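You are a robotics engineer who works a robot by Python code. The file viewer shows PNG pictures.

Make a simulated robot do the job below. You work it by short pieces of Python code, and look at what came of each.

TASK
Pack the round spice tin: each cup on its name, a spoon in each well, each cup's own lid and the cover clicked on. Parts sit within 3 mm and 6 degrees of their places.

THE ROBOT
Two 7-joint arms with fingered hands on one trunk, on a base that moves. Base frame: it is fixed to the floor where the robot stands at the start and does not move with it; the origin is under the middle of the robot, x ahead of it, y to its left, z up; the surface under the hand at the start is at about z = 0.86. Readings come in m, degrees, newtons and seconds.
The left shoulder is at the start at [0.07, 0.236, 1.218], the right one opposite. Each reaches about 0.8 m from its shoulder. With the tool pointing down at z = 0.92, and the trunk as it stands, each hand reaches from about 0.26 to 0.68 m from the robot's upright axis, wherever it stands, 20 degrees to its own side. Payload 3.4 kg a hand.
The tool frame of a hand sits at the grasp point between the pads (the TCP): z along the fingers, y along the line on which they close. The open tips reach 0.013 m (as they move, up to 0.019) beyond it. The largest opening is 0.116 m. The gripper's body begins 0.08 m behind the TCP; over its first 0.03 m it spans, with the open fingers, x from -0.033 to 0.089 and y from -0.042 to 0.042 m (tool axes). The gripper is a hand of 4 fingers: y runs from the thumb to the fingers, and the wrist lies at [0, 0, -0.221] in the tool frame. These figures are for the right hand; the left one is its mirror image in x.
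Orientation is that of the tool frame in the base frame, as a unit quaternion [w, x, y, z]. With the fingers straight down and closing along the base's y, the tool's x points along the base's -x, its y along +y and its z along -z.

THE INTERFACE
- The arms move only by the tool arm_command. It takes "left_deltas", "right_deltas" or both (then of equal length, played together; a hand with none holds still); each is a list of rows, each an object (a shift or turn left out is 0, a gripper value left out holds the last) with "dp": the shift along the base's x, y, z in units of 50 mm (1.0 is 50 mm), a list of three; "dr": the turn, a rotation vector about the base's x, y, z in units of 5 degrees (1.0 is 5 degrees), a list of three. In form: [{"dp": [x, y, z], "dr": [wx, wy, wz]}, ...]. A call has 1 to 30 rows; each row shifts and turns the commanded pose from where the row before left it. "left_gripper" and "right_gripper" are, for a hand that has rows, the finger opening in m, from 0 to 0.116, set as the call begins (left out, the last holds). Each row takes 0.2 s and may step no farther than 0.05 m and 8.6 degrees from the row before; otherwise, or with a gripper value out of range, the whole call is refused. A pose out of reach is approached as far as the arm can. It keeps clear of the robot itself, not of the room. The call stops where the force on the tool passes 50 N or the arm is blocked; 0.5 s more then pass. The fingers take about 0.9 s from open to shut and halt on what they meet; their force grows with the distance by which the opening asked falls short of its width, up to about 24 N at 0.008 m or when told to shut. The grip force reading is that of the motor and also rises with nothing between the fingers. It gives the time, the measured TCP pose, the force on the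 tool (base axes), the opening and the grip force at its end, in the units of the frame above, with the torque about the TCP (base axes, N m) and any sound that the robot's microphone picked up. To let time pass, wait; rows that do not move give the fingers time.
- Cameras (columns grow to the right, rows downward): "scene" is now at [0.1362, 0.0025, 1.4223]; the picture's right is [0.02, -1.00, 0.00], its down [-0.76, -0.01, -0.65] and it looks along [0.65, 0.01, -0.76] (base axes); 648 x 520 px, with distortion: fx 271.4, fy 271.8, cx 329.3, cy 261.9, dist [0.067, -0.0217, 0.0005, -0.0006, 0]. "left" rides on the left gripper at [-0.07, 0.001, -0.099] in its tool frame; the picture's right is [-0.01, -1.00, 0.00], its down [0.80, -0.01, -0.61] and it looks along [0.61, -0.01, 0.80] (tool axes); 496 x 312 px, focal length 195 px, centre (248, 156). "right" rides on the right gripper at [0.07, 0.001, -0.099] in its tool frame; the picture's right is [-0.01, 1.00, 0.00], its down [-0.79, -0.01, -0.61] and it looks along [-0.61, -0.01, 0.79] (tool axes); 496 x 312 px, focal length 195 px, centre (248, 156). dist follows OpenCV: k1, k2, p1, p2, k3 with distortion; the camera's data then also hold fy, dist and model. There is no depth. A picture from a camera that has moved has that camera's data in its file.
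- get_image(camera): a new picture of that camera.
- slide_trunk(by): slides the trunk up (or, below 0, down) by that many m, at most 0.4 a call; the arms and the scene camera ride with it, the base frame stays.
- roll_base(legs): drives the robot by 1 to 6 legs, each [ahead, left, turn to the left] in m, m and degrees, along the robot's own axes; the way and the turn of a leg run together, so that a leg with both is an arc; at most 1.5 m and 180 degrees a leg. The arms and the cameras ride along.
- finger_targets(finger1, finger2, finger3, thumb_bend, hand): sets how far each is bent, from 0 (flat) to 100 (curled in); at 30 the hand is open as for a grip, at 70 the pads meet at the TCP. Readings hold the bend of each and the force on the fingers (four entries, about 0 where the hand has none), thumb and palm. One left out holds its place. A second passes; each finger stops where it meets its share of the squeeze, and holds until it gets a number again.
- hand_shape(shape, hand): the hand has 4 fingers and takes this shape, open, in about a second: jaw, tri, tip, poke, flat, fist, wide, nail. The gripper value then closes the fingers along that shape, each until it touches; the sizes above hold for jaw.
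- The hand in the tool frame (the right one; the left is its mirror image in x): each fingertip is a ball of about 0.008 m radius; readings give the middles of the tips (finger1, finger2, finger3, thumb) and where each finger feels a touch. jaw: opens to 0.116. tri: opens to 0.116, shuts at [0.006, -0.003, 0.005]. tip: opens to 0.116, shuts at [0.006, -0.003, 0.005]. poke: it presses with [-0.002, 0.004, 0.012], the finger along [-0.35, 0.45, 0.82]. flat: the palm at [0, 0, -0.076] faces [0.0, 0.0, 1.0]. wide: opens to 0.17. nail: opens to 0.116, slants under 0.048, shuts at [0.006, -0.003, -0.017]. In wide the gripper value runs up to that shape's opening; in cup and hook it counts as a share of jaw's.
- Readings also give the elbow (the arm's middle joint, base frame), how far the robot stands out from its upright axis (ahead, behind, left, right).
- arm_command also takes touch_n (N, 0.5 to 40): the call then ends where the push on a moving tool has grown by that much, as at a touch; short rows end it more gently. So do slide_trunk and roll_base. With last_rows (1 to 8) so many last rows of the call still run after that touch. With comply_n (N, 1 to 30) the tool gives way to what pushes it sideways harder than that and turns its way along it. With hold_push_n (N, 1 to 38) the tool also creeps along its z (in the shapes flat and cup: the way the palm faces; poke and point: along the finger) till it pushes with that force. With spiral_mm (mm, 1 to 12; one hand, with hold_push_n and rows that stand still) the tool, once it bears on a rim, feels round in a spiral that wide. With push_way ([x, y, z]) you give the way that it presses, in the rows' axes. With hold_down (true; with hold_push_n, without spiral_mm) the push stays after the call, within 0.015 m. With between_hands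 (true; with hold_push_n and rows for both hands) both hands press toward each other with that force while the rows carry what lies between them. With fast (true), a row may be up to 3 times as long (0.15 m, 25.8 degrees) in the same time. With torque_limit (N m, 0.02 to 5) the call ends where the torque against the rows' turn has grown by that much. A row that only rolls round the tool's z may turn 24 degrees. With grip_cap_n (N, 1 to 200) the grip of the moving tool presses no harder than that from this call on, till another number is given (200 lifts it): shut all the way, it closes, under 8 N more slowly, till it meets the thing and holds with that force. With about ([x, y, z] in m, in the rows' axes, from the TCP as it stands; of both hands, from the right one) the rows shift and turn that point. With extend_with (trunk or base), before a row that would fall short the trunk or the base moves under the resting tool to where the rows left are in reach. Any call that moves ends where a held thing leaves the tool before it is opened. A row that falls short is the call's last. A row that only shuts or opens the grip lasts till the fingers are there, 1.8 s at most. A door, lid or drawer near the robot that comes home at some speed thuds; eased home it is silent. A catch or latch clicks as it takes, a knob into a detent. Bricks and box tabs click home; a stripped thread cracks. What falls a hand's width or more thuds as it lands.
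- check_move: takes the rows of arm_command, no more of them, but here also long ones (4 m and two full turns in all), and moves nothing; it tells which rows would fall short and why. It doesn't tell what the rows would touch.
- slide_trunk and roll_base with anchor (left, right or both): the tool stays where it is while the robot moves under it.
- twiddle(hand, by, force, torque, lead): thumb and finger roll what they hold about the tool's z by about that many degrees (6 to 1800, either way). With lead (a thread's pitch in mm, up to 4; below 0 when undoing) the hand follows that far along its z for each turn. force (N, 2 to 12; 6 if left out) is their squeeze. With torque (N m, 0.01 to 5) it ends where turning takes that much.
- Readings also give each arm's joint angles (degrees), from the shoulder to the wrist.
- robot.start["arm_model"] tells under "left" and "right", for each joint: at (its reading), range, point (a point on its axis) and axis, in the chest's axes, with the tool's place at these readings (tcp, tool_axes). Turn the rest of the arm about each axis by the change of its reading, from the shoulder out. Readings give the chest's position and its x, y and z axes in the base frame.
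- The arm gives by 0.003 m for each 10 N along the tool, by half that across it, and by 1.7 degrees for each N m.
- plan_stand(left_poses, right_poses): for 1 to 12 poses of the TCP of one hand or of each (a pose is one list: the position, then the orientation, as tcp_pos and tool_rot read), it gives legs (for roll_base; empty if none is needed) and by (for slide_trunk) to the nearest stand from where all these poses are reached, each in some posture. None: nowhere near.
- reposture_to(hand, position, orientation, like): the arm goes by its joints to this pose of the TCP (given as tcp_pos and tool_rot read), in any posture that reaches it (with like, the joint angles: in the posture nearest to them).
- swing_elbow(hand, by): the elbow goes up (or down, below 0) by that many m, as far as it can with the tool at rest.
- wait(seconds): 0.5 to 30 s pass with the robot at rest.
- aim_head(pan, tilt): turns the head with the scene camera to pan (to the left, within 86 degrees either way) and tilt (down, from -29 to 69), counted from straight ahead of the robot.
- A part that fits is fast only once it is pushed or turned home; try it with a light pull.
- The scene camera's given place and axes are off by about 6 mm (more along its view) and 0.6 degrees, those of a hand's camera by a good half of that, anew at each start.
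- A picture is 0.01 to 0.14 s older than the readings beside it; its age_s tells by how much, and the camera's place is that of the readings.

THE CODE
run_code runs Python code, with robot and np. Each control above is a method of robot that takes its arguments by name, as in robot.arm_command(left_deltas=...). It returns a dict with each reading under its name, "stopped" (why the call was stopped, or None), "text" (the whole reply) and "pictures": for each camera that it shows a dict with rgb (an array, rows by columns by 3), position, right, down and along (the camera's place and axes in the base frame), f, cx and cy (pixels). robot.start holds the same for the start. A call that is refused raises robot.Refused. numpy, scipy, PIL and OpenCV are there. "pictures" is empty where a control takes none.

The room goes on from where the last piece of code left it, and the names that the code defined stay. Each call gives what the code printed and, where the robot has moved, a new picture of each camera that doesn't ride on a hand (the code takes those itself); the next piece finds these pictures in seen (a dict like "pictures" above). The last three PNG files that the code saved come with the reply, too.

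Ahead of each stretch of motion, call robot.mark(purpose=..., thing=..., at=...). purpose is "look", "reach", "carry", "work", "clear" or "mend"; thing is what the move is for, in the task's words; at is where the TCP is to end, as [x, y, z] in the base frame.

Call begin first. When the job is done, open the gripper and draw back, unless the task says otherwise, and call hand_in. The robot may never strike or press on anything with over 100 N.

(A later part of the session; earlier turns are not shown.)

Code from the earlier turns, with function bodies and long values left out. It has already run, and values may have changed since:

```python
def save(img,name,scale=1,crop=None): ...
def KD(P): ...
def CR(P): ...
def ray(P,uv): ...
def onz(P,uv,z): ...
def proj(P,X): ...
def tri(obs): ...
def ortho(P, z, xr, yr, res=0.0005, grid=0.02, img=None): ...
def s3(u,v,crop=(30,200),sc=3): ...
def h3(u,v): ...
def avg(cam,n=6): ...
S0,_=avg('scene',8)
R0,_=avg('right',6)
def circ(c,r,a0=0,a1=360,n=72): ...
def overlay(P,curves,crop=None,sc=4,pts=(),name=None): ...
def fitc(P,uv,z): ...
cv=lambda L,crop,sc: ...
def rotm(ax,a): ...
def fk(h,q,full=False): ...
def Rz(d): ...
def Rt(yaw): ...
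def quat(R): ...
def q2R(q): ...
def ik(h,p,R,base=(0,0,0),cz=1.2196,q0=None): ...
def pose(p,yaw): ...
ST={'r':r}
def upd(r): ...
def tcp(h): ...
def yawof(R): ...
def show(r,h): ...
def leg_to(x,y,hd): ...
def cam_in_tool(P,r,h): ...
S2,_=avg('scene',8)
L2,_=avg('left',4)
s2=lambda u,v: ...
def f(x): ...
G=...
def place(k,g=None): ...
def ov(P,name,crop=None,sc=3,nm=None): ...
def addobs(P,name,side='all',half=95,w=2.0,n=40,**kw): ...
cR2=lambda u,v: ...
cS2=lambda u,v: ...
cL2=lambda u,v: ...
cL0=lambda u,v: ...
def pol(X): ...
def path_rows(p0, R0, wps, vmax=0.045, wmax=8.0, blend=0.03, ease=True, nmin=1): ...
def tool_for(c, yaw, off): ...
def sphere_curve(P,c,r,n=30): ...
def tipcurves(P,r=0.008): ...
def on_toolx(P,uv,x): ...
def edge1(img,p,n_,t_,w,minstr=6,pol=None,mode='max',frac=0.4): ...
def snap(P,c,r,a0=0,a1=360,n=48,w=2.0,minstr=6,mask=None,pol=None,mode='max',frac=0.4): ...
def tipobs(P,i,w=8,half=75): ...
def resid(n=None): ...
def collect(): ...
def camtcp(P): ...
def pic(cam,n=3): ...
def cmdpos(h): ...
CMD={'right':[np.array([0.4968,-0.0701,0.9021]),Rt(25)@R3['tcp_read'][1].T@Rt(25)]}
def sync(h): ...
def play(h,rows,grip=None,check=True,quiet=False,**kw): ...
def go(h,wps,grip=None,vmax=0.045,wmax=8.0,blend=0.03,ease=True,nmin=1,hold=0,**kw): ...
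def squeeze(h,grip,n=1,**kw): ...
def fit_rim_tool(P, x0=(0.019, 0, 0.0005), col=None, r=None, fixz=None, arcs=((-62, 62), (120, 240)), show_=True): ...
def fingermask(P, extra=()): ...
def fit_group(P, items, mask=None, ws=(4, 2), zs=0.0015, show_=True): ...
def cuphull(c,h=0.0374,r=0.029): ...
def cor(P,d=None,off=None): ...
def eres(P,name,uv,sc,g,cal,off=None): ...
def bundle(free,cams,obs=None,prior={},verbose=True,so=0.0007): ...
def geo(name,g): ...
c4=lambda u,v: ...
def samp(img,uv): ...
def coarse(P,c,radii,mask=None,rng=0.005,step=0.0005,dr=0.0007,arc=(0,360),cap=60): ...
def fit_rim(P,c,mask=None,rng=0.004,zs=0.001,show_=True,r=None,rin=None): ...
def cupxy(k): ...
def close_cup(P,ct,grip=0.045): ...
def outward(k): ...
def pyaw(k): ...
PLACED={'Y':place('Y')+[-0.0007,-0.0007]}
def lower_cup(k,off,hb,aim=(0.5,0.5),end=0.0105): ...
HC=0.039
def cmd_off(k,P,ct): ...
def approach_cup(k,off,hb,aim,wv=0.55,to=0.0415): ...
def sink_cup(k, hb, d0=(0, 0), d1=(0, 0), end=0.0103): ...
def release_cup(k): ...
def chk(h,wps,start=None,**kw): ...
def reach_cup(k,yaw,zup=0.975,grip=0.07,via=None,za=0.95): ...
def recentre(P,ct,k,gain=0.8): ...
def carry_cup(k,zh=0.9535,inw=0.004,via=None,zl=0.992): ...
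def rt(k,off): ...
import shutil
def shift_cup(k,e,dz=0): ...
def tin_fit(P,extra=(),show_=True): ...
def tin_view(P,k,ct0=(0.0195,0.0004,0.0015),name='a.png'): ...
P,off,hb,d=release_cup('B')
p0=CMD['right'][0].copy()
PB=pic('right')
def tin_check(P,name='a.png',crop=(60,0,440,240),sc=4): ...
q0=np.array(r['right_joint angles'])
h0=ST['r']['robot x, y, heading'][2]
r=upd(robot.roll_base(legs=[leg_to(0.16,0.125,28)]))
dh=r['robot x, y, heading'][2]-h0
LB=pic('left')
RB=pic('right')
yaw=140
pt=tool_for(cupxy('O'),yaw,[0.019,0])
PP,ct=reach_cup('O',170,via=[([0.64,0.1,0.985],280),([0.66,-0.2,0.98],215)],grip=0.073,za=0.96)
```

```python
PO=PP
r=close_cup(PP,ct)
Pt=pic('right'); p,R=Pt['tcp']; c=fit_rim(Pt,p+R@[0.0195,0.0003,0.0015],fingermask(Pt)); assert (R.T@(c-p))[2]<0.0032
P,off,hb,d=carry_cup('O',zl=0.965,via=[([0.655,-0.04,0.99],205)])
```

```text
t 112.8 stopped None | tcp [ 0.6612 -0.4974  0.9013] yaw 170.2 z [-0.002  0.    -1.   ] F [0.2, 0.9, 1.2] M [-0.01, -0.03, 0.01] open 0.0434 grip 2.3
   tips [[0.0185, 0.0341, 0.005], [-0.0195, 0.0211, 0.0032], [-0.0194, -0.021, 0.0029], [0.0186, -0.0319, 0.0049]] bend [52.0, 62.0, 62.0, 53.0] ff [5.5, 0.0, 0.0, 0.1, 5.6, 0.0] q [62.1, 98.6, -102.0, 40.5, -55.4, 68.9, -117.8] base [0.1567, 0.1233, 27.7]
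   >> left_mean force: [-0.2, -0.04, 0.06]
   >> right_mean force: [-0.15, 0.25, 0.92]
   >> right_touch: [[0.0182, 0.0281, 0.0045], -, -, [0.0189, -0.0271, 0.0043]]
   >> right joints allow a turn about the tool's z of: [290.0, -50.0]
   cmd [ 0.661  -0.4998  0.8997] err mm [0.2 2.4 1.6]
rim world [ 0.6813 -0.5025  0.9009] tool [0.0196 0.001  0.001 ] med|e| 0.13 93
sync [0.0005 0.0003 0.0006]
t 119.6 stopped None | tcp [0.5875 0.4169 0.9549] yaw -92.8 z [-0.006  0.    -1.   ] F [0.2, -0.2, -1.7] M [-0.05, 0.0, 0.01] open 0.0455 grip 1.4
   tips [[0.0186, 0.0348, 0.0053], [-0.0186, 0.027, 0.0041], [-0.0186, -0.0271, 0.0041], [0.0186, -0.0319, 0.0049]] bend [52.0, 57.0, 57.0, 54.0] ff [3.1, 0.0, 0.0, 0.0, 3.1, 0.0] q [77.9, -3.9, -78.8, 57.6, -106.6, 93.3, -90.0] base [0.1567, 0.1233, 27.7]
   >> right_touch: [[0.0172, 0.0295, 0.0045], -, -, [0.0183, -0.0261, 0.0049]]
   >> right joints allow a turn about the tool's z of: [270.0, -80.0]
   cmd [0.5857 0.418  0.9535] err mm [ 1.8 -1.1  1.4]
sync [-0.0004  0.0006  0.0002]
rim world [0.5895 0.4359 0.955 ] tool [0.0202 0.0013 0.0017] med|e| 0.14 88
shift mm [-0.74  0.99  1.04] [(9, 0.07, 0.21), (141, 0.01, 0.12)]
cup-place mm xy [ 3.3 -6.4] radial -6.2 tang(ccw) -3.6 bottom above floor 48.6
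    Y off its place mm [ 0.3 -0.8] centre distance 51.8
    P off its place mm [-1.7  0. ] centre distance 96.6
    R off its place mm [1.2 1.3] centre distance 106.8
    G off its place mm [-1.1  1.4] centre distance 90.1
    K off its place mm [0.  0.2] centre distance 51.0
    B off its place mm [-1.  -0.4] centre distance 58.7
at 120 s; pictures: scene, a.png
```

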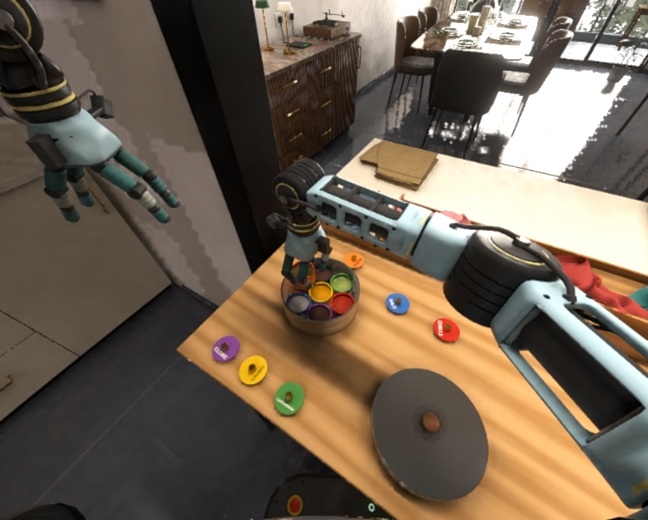

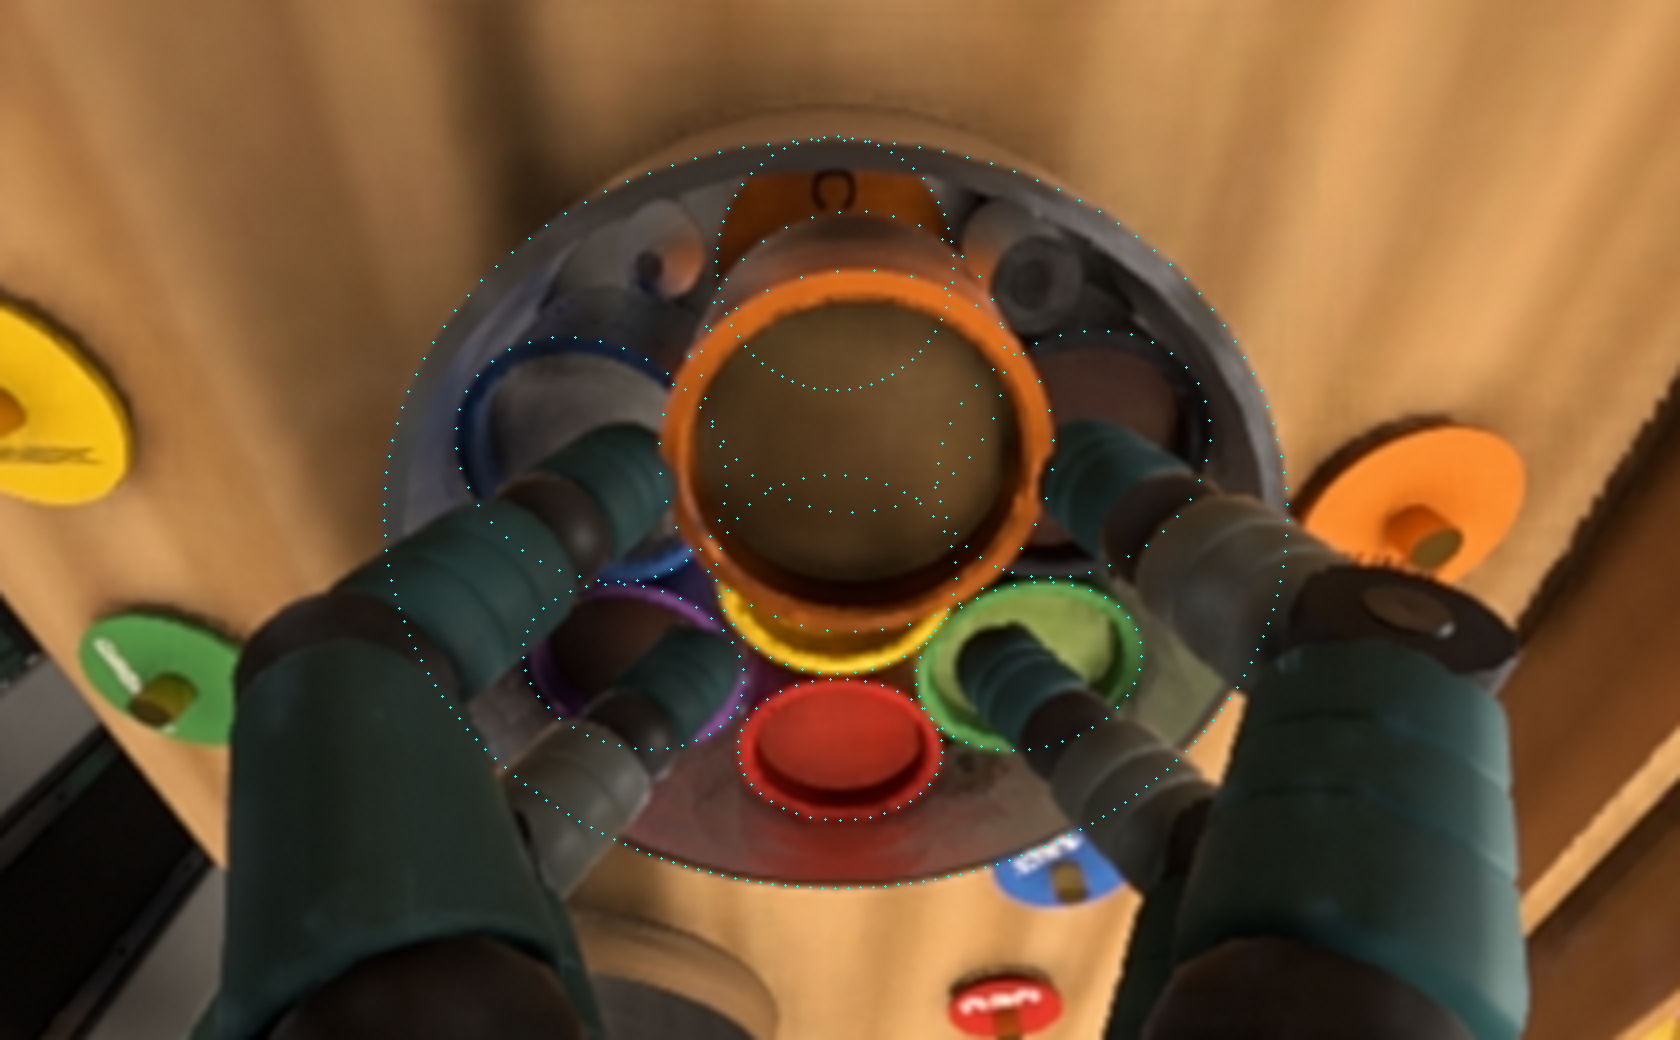

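```python
aim=np.array([0.9,0.5])
P,off,hb,d=approach_cup('O',off,hb,aim,wv=0.7,to=0.0425)
e=aim-rt('O',off); print(e)
if np.linalg.norm(e)<1.0:
    P,off,hb,d=sink_cup('O',hb,e*0.8,e*0.8+[-0.3,-0.2],end=0.0118)
```

```text
cmd-based off [ 0.5 -2.6] vision [ 3.3 -6.4]
t 120.9 stopped None | tcp [0.5829 0.4223 0.9472] yaw -92.5 z [-0.004  0.002 -1.   ] F [-0.1, -0.1, -0.8] M [0.0, 0.0, -0.02] open 0.0464 grip 3.6
   tips [[0.0186, 0.0348, 0.0053], [-0.0192, 0.0285, 0.0043], [-0.0186, -0.0271, 0.0041], [0.0186, -0.0319, 0.0049]] bend [51.0, 57.0, 57.0, 54.0] ff [3.4, 0.1, 0.0, 0.1, 3.5, 0.1] q [77.5, -5.9, -79.3, 54.8, -106.9, 92.3, -90.6] base [0.1567, 0.1233, 27.7]
   >> right_touch: [[0.0178, 0.0285, 0.0051], -, -, [0.0199, -0.0265, 0.005]]
   >> right joints allow a turn about the tool's z of: [270.0, -80.0]
   cmd [0.5824 0.4248 0.9476] err mm [ 0.5 -2.5 -0.4]
rim world [0.5868 0.4426 0.9471] tool [0.0201 0.0015 0.0018] med|e| 0.13 98
shift mm [-0.01  0.85  1.27] [(134, 0.01, 0.14)]
cup-place mm xy [-0.2  0.5] radial 0.5 tang(ccw) 0.2 bottom above floor 40.5
    Y off its place mm [ 0.1 -0.6] centre distance 58.3
    P off its place mm [-1.7  0.6] centre distance 99.8
    R off its place mm [1.1 1.1] centre distance 113.7
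    G off its place mm [-1.3  1.9] centre distance 97.3
    K off its place mm [-0.4  0.6] centre distance 56.9
    B off its place mm [-1.2 -0.8] centre distance 58.7
[0.4327 0.3049]
resync [-0.0002  0.0002 -0.0004]
t 123.1 stopped None | tcp [0.5835 0.4235 0.9197] yaw -92.5 z [-0.004  0.002 -1.   ] F [-0.4, -1.0, -0.6] M [0.01, 0.01, 0.0] open 0.0456 grip 2.0
   tips [[0.0188, 0.0339, 0.0055], [-0.0196, 0.0255, 0.003], [-0.0186, -0.0258, 0.002], [0.0186, -0.0319, 0.0049]] bend [52.0, 59.0, 59.0, 53.0] ff [4.7, 0.1, 0.1, 0.0, 4.8, 0.1] q [75.0, -6.5, -81.1, 53.1, -108.1, 89.1, -91.2] base [0.1567, 0.1233, 27.7]
   >> right_touch: [[0.0182, 0.0283, 0.0048], -, -, [0.0193, -0.0256, 0.0046]]
   >> right joints allow a turn about the tool's z of: [270.0, -80.0]
   cmd [0.5821 0.4251 0.9185] err mm [ 1.4 -1.6  1.2]
rim world [0.5851 0.4432 0.9175] tool [0.02   0.0011 0.0016] med|e| 0.22 81
shift mm [0.1  1.44 0.23] [(111, 0.02, 0.16)]
cup-place mm xy [-2.   0.5] radial 0.4 tang(ccw) 2.0 bottom above floor 11.9
    Y off its place mm [0.3 0.5] centre distance 57.1
    P off its place mm [-1.8 -0.7] centre distance 100.0
    R off its place mm [1.1 1.4] centre distance 113.4
    G off its place mm [-1.4  2.1] centre distance 97.8
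    K off its place mm [ 0.3 -0. ] centre distance 59.4
    B off its place mm [-1.8 -1. ] centre distance 57.7
at 123 s; pictures: scene, a.png
```

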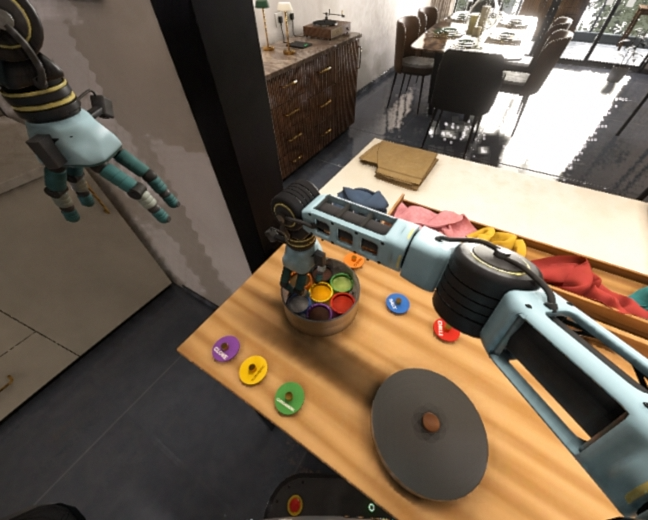

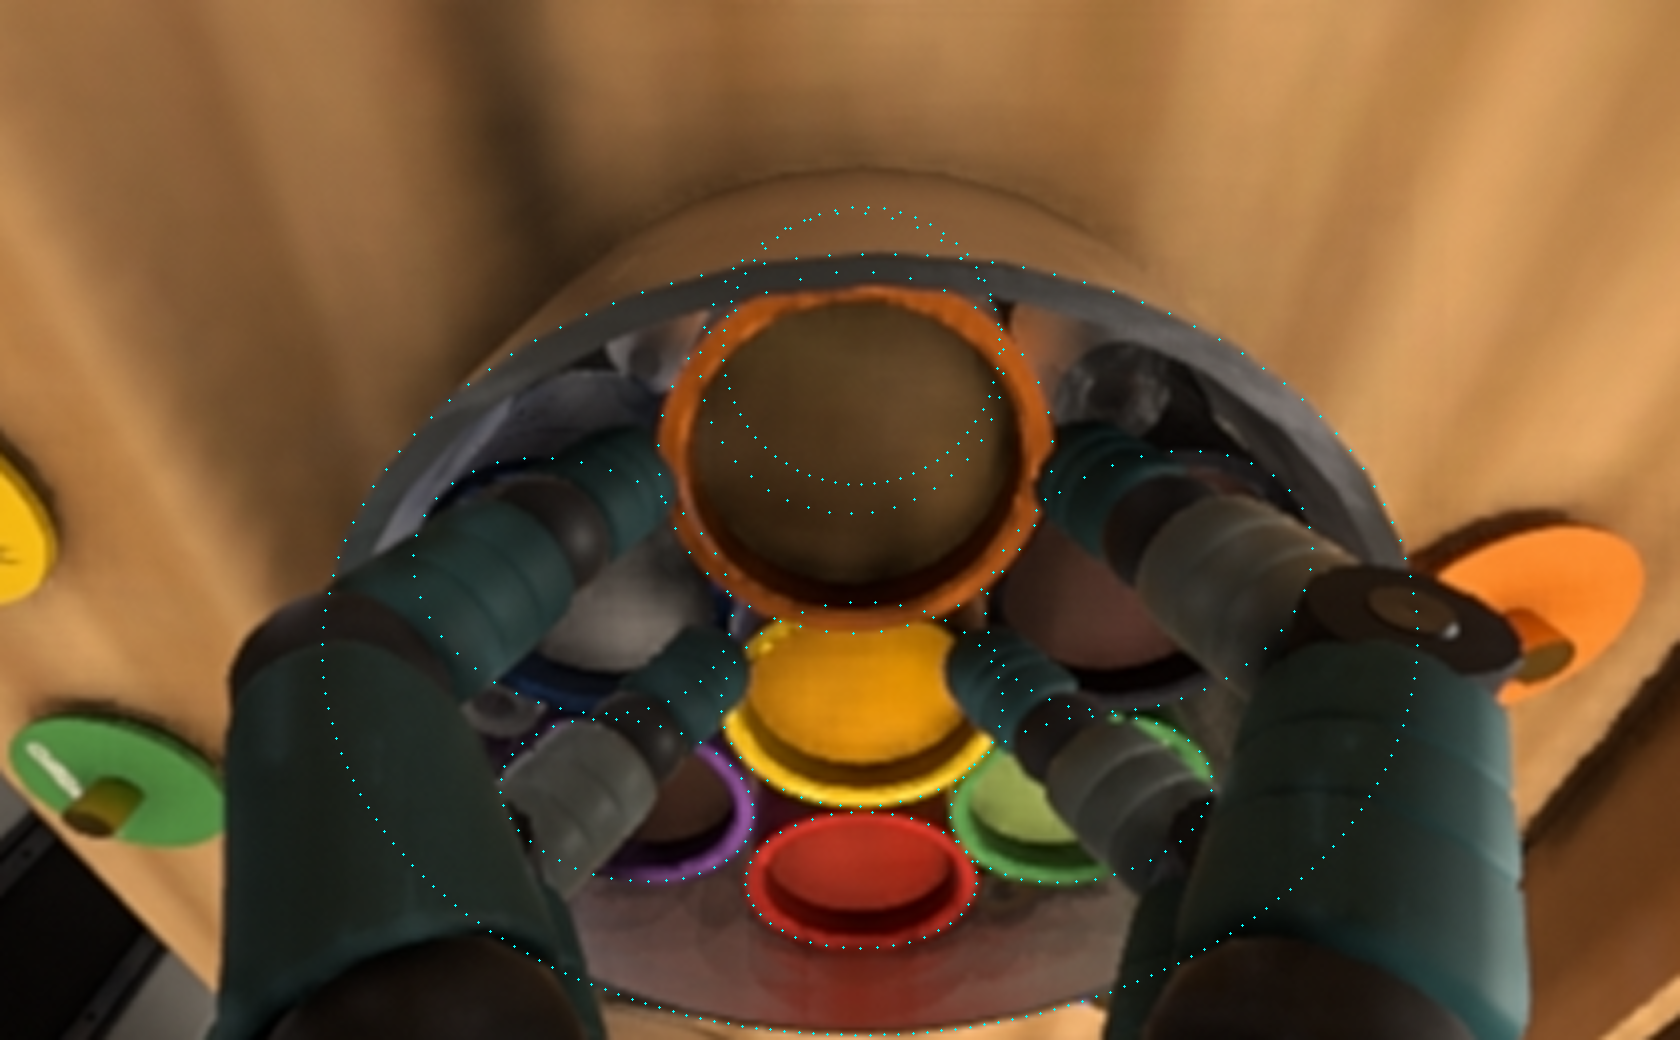

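```python
r=play('right',[{'dp':[0.0014/0.05,0,-0.0005/0.05]}],check=False)
P,off,hb,d=release_cup('O')
shutil.copy('a.png','b.png')
assert abs(hb)<0.003 and np.linalg.norm(off)<0.003
p0=CMD['right'][0].copy(); yaw=ST['yawright']
r=go('right',[(p0+[0,0,0.03],yaw),([p0[0]+0.004,p0[1]-0.02,0.995],yaw-12)],vmax=0.03,grip=0.035)
PA=pic('right'); d,offs=tin_check(PA)
LA=pic('left'); save(LA['rgb'],'c.png',8,(350,0,496,110))
```

```text
t 124.0 stopped None | tcp [0.584  0.4239 0.9195] yaw -92.5 z [-0.004  0.002 -1.   ] F [-0.7, -0.8, -1.5] M [0.0, 0.01, -0.03] open 0.0457 grip 2.5
   tips [[0.0195, 0.0343, 0.0047], [-0.0193, 0.0261, 0.0036], [-0.0189, -0.0259, 0.0043], [0.0189, -0.0317, 0.0031]] bend [52.0, 58.0, 58.0, 53.0] ff [4.3, 0.0, 0.0, 0.1, 4.3, 0.0] q [75.0, -6.6, -81.2, 52.9, -108.1, 89.1, -91.3] base [0.1567, 0.1233, 27.7]
   >> right_touch: [[0.0181, 0.0287, 0.005], -, -, [0.0191, -0.0264, 0.0034]]
   >> right joints allow a turn about the tool's z of: [270.0, -80.0]
   cmd [0.5835 0.4251 0.918 ] err mm [ 0.5 -1.2  1.5]
t 125.4 stopped None | tcp [0.5851 0.4236 0.9196] yaw -92.5 z [-0.004  0.002 -1.   ] F [0.2, 0.1, 0.4] M [0.05, -0.01, 0.01] open 0.0616 grip 0.1
   tips [[0.0188, 0.0389, 0.0053], [-0.0189, 0.0392, 0.0047], [-0.0194, -0.0391, 0.0051], [0.0199, -0.039, 0.0049]] bend [49.0, 49.0, 49.0, 49.0] ff [0.0, 0.0, 0.0, 0.0, 0.0, 0.1] q [75.2, -6.7, -81.1, 52.6, -108.0, 89.2, -91.6] base [0.1567, 0.1233, 27.7]
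   >> right joints allow a turn about the tool's z of: [270.0, -80.0]
   cmd [0.5835 0.4251 0.9205] err mm [ 1.6 -1.5 -0.9]
rim world [0.5877 0.4431 0.9073] tool [0.0189 0.0013 0.0139] med|e| 0.16 101
shift mm [1.1  1.76 1.13] [(108, 0.01, 0.15)]
cup-place mm xy [-0.4  0. ] radial 0.0 tang(ccw) 0.4 bottom above floor 0.9
    Y off its place mm [0.6 2.1] centre distance 55.1
    P off its place mm [-1.6 -0.3] centre distance 100.0
    R off its place mm [1.1 1.8] centre distance 112.6
    G off its place mm [-1.4  1.9] centre distance 97.0
    K off its place mm [-1.9  2.2] centre distance 54.8
    B off its place mm [-1.2 -0.7] centre distance 58.3
t 126.9 stopped None | tcp [0.59   0.4023 0.9958] yaw -104.4 z [ 0.001  0.006 -1.   ] F [-0.1, -0.2, 0.6] M [-0.02, -0.03, -0.02] open 0.0345 grip 0.1
   tips [[0.0194, 0.025, 0.0055], [-0.0193, 0.0255, 0.0043], [-0.018, -0.0255, 0.0039], [0.0188, -0.0254, 0.0048]] bend [58.0, 58.0, 58.0, 58.0] ff [0.0, 0.0, 0.0, 0.0, 0.1, 0.0] q [80.9, 0.0, -76.4, 64.3, -104.3, 97.6, -75.9] base [0.1567, 0.1233, 27.7]
   >> right joints allow a turn about the tool's z of: [260.0, -90.0]
   cmd [0.5875 0.4051 0.995 ] err mm [ 2.5 -2.8  0.8]
shift mm [0.12 0.95 0.52] [(157, 0.0, 0.12)]
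    Y off its place mm [0.9 1.7 3.5]
    P off its place mm [-1.5 -0.2 -0. ]
    R off its place mm [1.2 0.6 2.3]
    G off its place mm [-1.1  1.9  2.6]
    K off its place mm [-2.4  2.  -0.4]
    B off its place mm [-1.  -0.3  1.2]
    O off its place mm [-0.2  0.1  2.2]
at 127 s; pictures: scene, b.png, a.png, c.png
```

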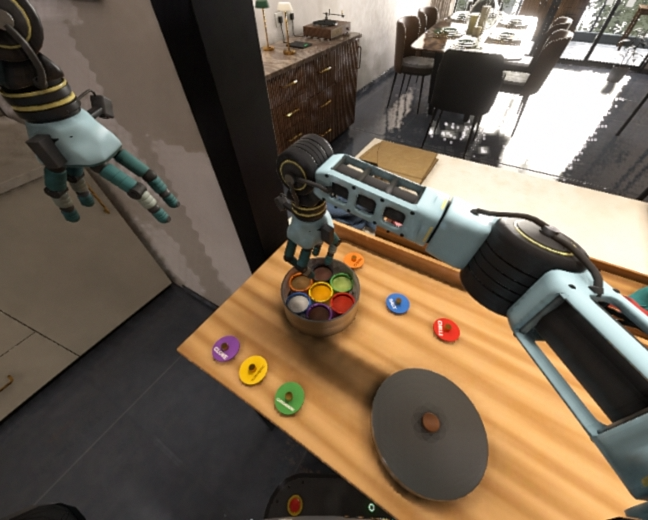

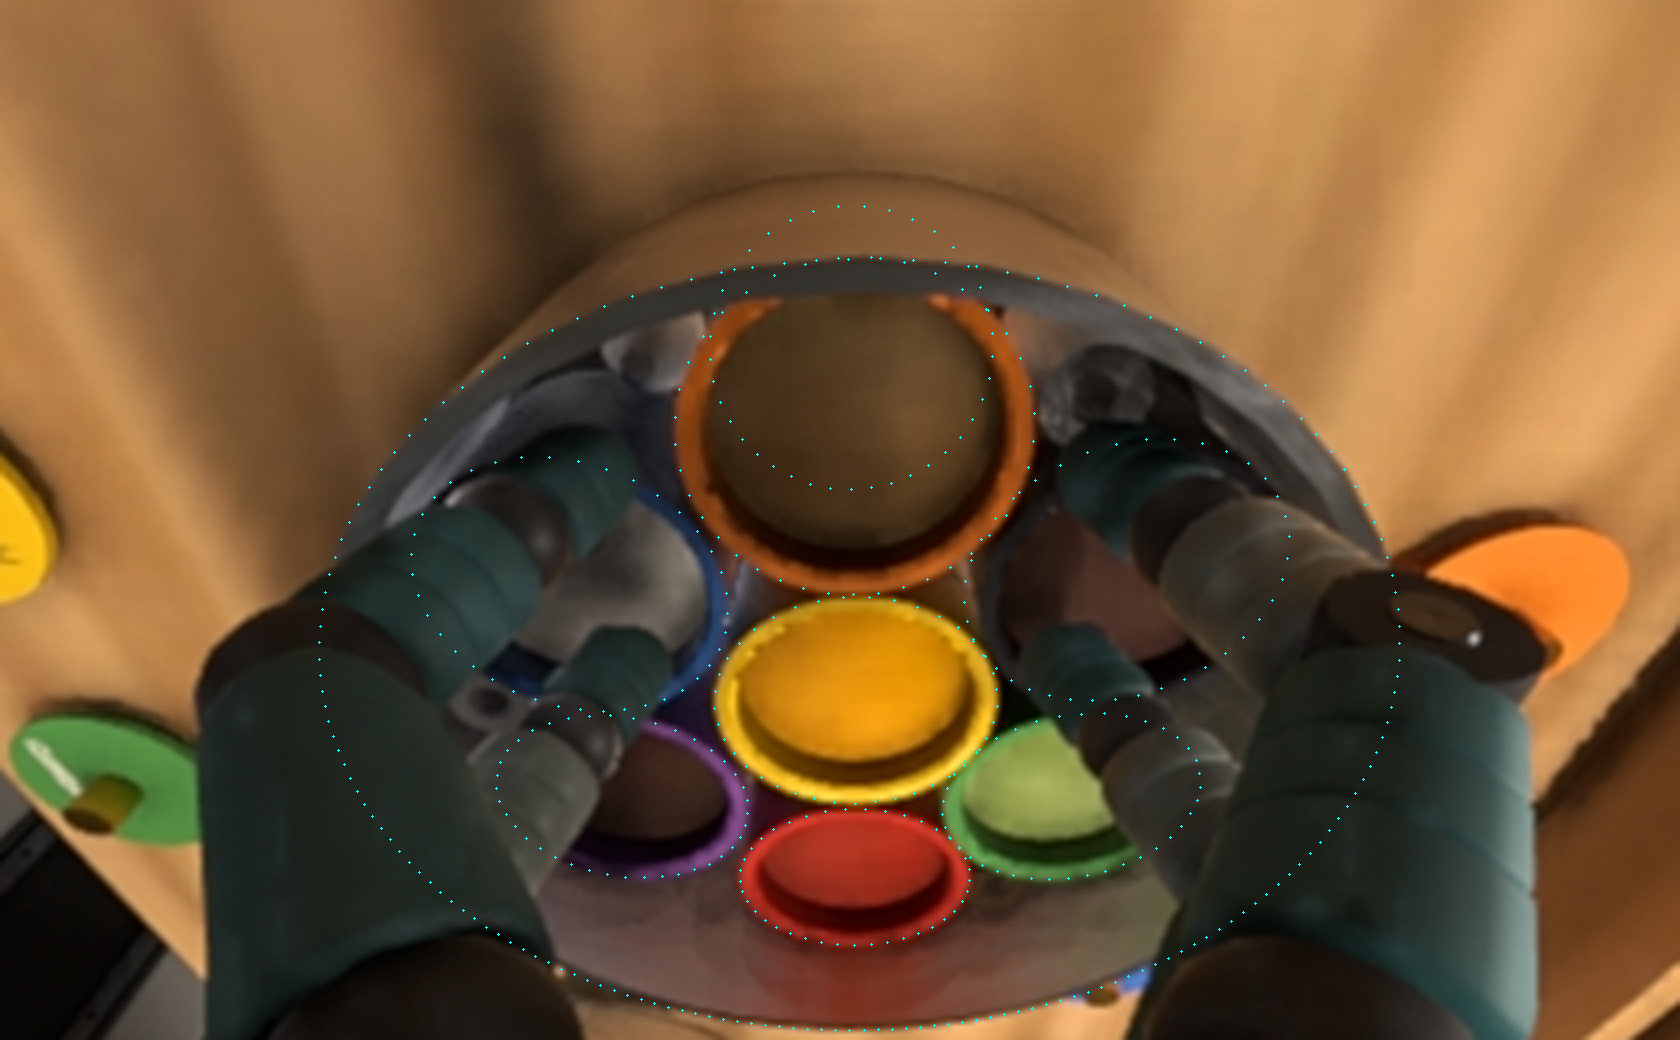

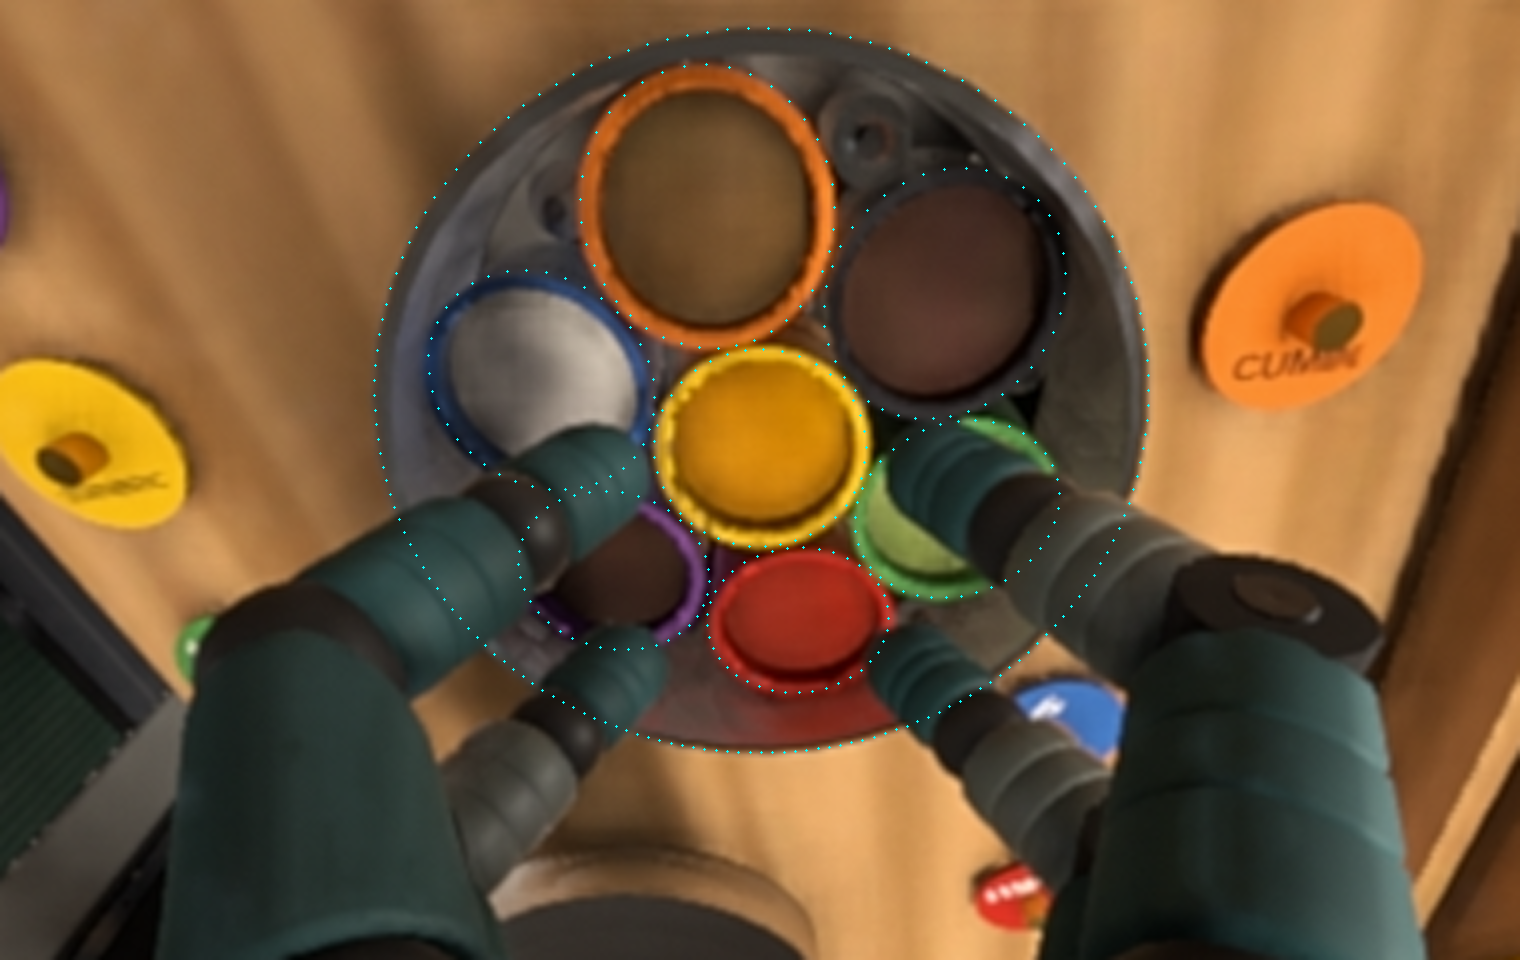

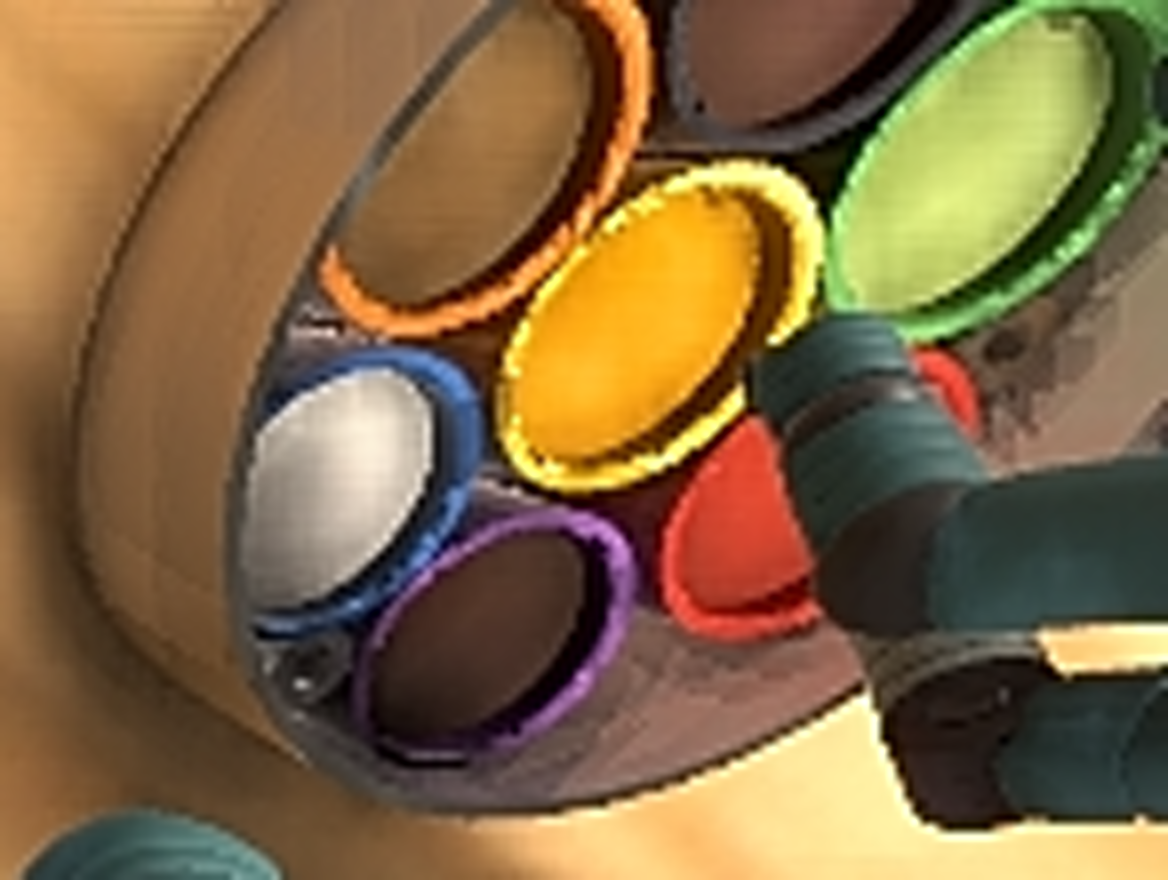

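```python
cr=lambda u,v:s3(u,v,(495,260),10)
X,e=tri([(cor(S0),cr(322,250)),(cor(PO),h3(696,714)),(cor(R0),h3(97,153))]); print('hole1',X,e); H1=X
X,e=tri([(cor(S0),cr(427,428)),(cor(PO),h3(724,778)),(cor(R0),h3(22,32))]); print('hole2',X,e); H2=X
H3=onz(cor(S0),cr(542,630),(H1[2]+H2[2])/2); print('hole3',H3)
X,e=tri([(cor(S0),cr(412,162)),(cor(R0),h3(27,165))]); print('bowl1',X,e)
def height_on(P,uv,xy):
    d=ray(cor(P),uv)[0];o=cor(P)['position']; t=((np.array(xy)-o[:2])@d[:2])/(d[:2]@d[:2]); return o+t*d
for H,pts in ((H1,[(372,197),(412,162),(440,125)]),(H2,[(483,376),(527,345),(558,310)]),(H3,[(603,580),(650,548),(690,512)])):
    print([height_on(S0,cr(*q),H[:2]) for q in pts])
save(R0['rgb'],'a.png',14,(0,0,75,75)); save(PO['rgb'],'b.png',14,(195,190,275,275))
```

```text
hole1 [ 0.538  -0.4534  0.8918] [0.0013, 0.0006, 0.0009]
hole2 [ 0.4883 -0.4536  0.8921] [0.0011, 0.0005, 0.0007]
hole3 [ 0.4382 -0.4546  0.8919]
bowl1 [ 0.5385 -0.4575  0.9239] [0.0003, 0.0003]
[array([ 0.537 , -0.4543,  0.913 ]), array([ 0.5362, -0.455 ,  0.9271]), array([ 0.5368, -0.4544,  0.9396])]
[array([ 0.4874, -0.4543,  0.9139]), array([ 0.4864, -0.4551,  0.9275]), array([ 0.487 , -0.4546,  0.9397])]
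[array([ 0.4383, -0.4546,  0.913 ]), array([ 0.4377, -0.455 ,  0.9271]), array([ 0.4381, -0.4547,  0.9404])]
at 127 s; pictures: a.png, b.png
```

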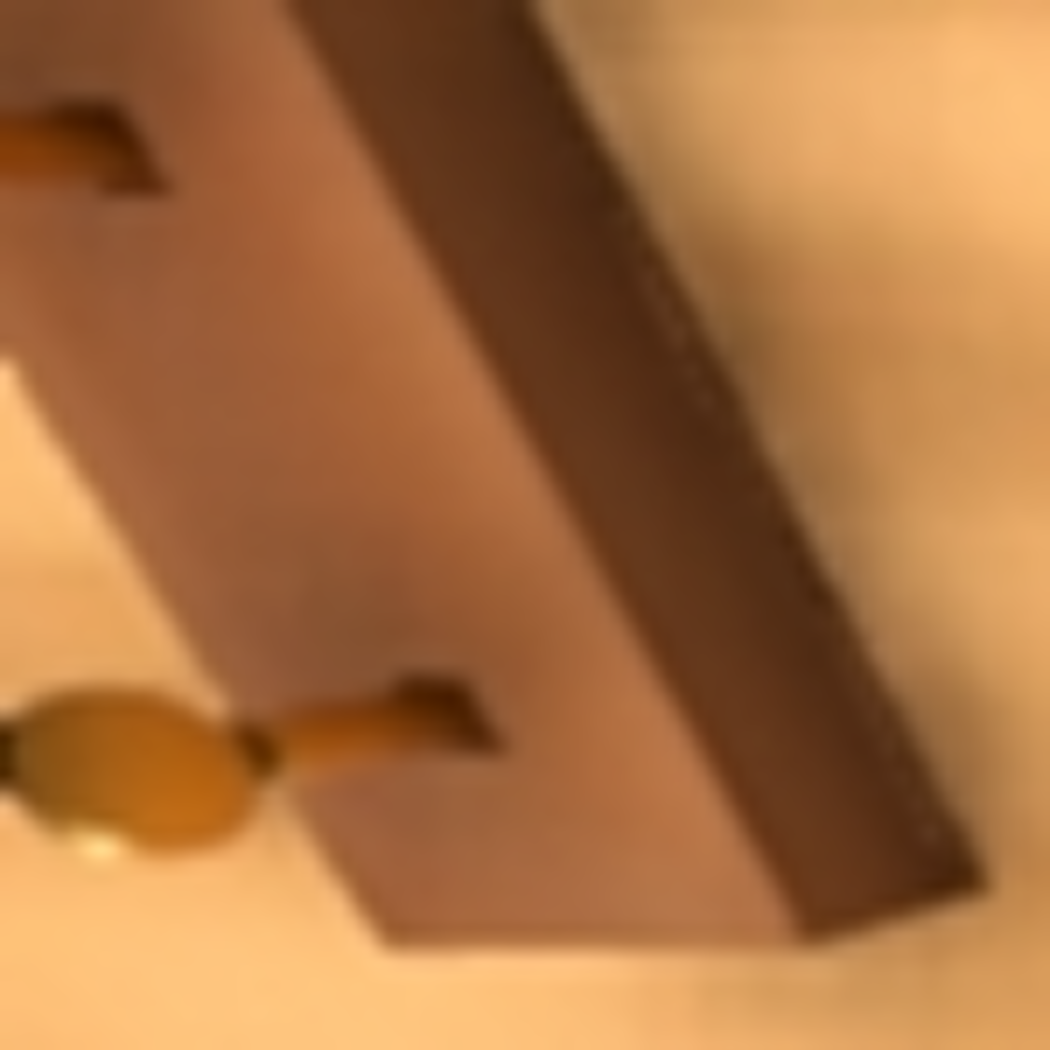

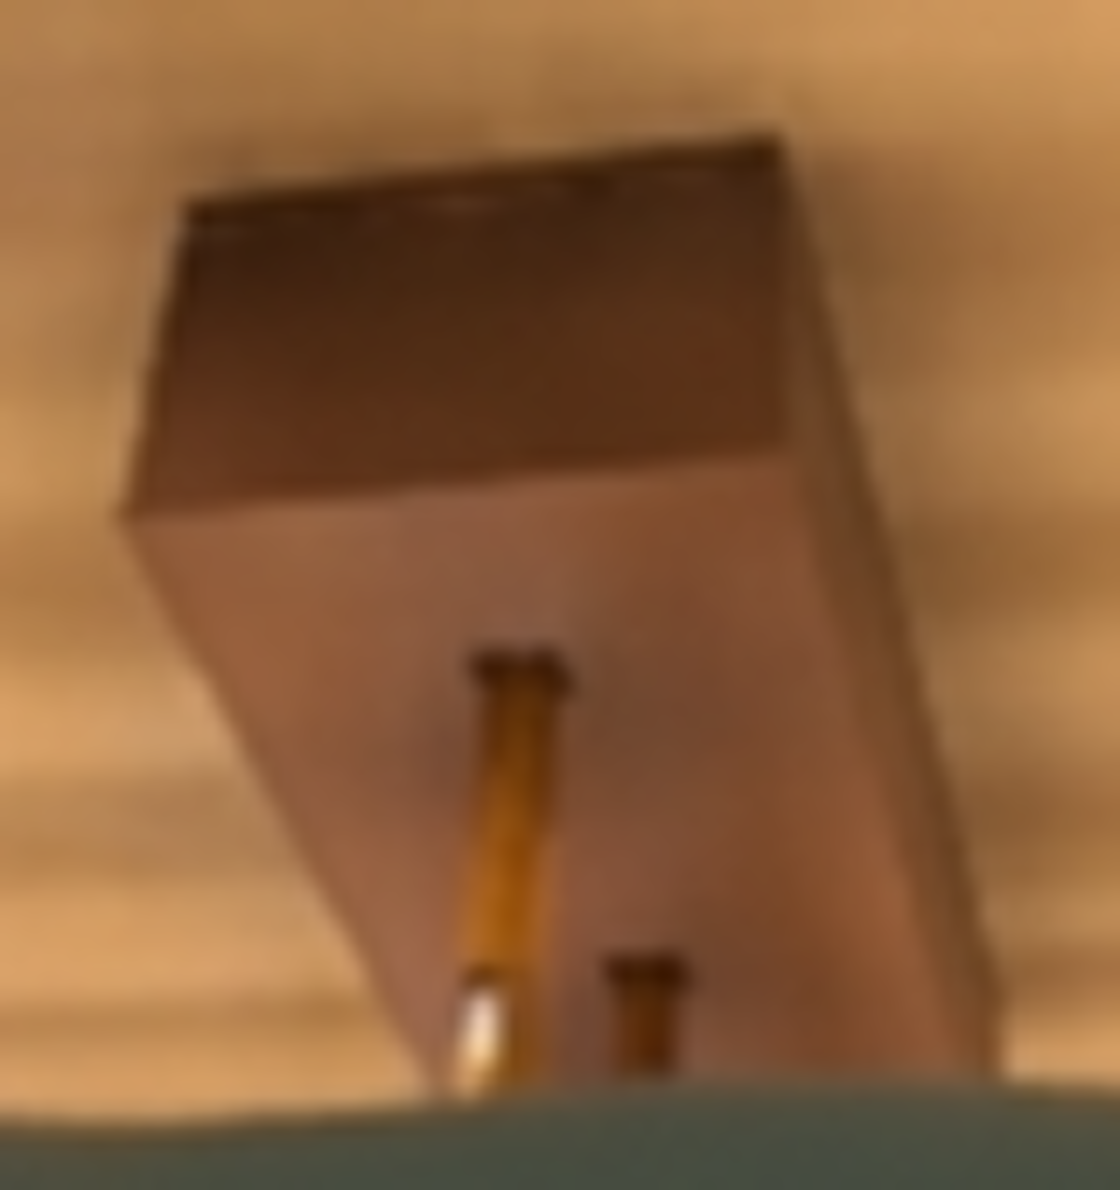

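```python
SP={1:np.array([0.5378,-0.4538]),2:np.array([0.488,-0.4542]),3:np.array([0.4382,-0.4546])}
def reach_spoon(i,via,yaw=180.5,zg=0.931,check=True):
    print('sync',sync('right'))
    pt=tool_for(SP[i],yaw,[0.019,0])
    robot.mark(purpose='reach',thing='spoon',at=[*pt,zg])
    r=go('right',via+[([*pt,0.985],yaw),([*pt,zg],yaw)],grip=0.03,blend=0.035,vmax=0.048,check=check)
    if check=='only': return
    P=pic('right',4); save(P['rgb'],'a.png',7,(170,60,330,220)); save(P['rgb'],'b.png',3); return P
reach_spoon(3,[([0.61,0.05,0.995],235),([0.56,-0.25,0.995],198)],check='only')
```

```text
sync [-0.     -0.0004  0.0003]
Traceback (most recent call last):
  File "code57", line 9, in <module>
    reach_spoon(3,[([0.61,0.05,0.995],235),([0.56,-0.25,0.995],198)],check='only')
    ~~~~~~~~~~~^^^^^^^^^^^^^^^^^^^^^^^^^^^^^^^^^^^^^^^^^^^^^^^^^^^^^^^^^^^^^^^^^^^
  File "code57", line 6, in reach_spoon
    r=go('right',via+[([*pt,0.985],yaw),([*pt,zg],yaw)],grip=0.03,blend=0.035,vmax=0.048,check=check)
  File "code19", line 27, in go
    r=play(h,rows,grip,**kw)
  File "code19", line 9, in play
    if 'every row is in reach' not in c['text']: raise RuntimeError(c['text'])
                                                 ^^^^^^^^^^^^^^^^^^^^^^^^^^^^^
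RuntimeError: right hand would fall short: row 16, 17, 18, 19, 20 (row 16: joint 2 at its end (1 is at the shoulder); short by 0.021 m and 1.0 degrees; another posture of the arm reaches the last pose; with extend_with the robot looks for a place from which the rows are in reach)
right fingertips at the last pose, as now bent (base frame): [[0.438, -0.479, 0.926], [0.4, -0.48, 0.927], [0.4, -0.43, 0.927], [0.438, -0.429, 0.926]]
at 127 s; pictures: scene
```

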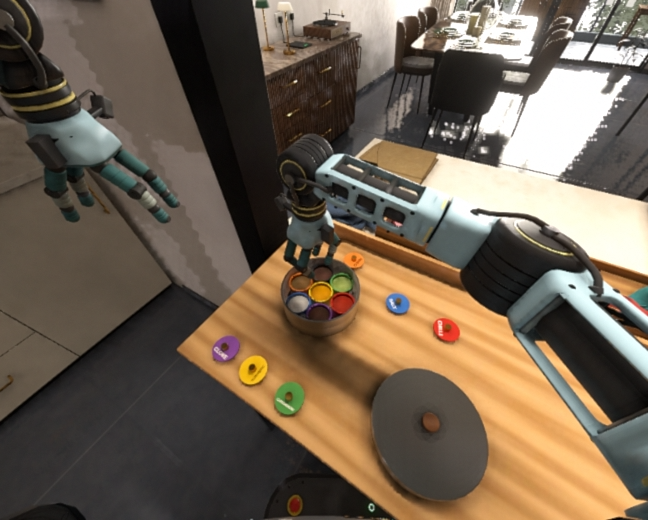

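```python
foot,e=tri([(cor(S0),(212,433)),(cor(L2),h3(820,112)),(cor(S2),(298,429)),(cor(LB),h3(765,112))]); print('leg foot',foot,e)
print('base corners (L2)',[ (Rz(-21.8)[:2,:2]@(onz(cor(L2),h3(*q),0.25)[:2]-[0.069,0.2561])).round(3) for q in ((790,300),(810,255),(850,236),(905,236),(790,420),(830,458))])
base=(0.18,0.195,20)
q0=np.array(ST['r']['right_joint angles'])
W={a:np.array([G['tx'],G['ty']])+0.0741*np.array([np.cos(np.radians(a+0.2)),np.sin(np.radians(a+0.2))]) for a in (57,177,297)}
for nm,p,yaw,j7 in [('spoon3',[0.419,-0.4546,0.931],180,-130),('spoon3',[0.419,-0.4546,0.99],180,-130),('spoon1',[0.519,-0.4546,0.931],180,-130),('w57',[*tool_for(W[57],237,[0.019,0]),0.925],237,-60),('w177',[*tool_for(W[177],357,[0.019,0]),0.925],357,-160),('w177',[*tool_for(W[177],357,[0.019,0]),0.99],357,-160),('lidO',[0.725,0.358,0.885],220,-60)]:
    q,e=ik('right',p,Rt(yaw),base,q0=np.r_[75,60,-85,70,-95,85,j7]); print(nm,q.round(0),round(e,1))
```

```text
leg foot [ 0.3811  0.5566 -0.0742] [0.0083, 0.0027, 0.0087, 0.011]
base corners (L2) [array([0.149, 0.231]), array([0.228, 0.201]), array([0.259, 0.137]), array([0.259, 0.045]), array([-0.103,  0.218]), array([-0.2  ,  0.128])]
spoon3 [  55.  136. -107.   85.  -55.   54. -137.] 0.0
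spoon3 [  58.  143.  -98.   86.  -61.   66. -135.] 0.0
spoon1 [  78.  125. -101.   75.  -77.   72. -123.] 0.0
w57 [  79.   -3.  -89.   63. -100.   86.  -60.] 0.0
w177 [  78.    6.  -91.   92. -102.   88. -161.] 0.0
w177 [  85.    7.  -86.   94.  -95.   93. -160.] 0.0
lidO [  76.    5.  -89.   51. -101.   82.  -63.] 0.0
at 127 s; pictures: none, as the robot has not moved
```

```python
def roll(x,y,hd):
    h0=ST['r']['robot x, y, heading'][2]
    r=upd(robot.roll_base(legs=[leg_to(x,y,hd)])); show(r,'right')
    dh=r['robot x, y, heading'][2]-h0
    for h in CMD:
        CMD[h][1]=Rz(dh)@CMD[h][1]; ST['yaw'+h]+=dh; sync(h)
robot.mark(purpose='reach',thing='spoon',at=[0.419,-0.4546,0.931])
roll(0.178,0.187,20)
PS=reach_spoon(3,[([0.63,0.05,0.995],230),([0.56,-0.25,0.995],196)])
```

```text
t 128.8 stopped None | tcp [0.6455 0.4061 0.9947] yaw -112.0 z [-0.001  0.004 -1.   ] F [0.3, 0.2, 1.1] M [-0.03, -0.02, -0.03] open 0.0349 grip 0.1
   tips [[0.0194, 0.025, 0.0055], [-0.0193, 0.0255, 0.0043], [-0.018, -0.0255, 0.0039], [0.0188, -0.0254, 0.0048]] bend [58.0, 58.0, 58.0, 58.0] ff [0.0, 0.1, 0.0, 0.1, 0.1, 0.1] q [80.9, -0.1, -76.5, 64.1, -104.3, 97.6, -76.0] base [0.1802, 0.1885, 19.8]
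sync [0. 0. 0.]
t 134.6 stopped None | tcp [ 0.419  -0.4562  0.9292] yaw -178.9 z [ 0.004 -0.002 -1.   ] F [-0.9, -0.3, -0.2] M [-0.01, -0.03, 0.01] open 0.0294 grip 0.2
   tips [[0.0199, 0.0233, 0.0053], [-0.0185, 0.0233, 0.0056], [-0.019, -0.0225, 0.0042], [0.0187, -0.0234, 0.0051]] bend [60.0, 60.0, 60.0, 60.0] ff [0.0, 0.0, 0.1, 0.0, 0.0, 0.0] q [76.1, 141.3, -104.3, 87.2, -77.1, 67.6, -129.3] base [0.1802, 0.1886, 19.8]
   >> right joints allow a turn about the tool's z of: [360.0, -40.0]
   cmd [ 0.4192 -0.4548  0.931 ] err mm [-0.2 -1.4 -1.8]
at 135 s; pictures: scene, a.png, b.png
```

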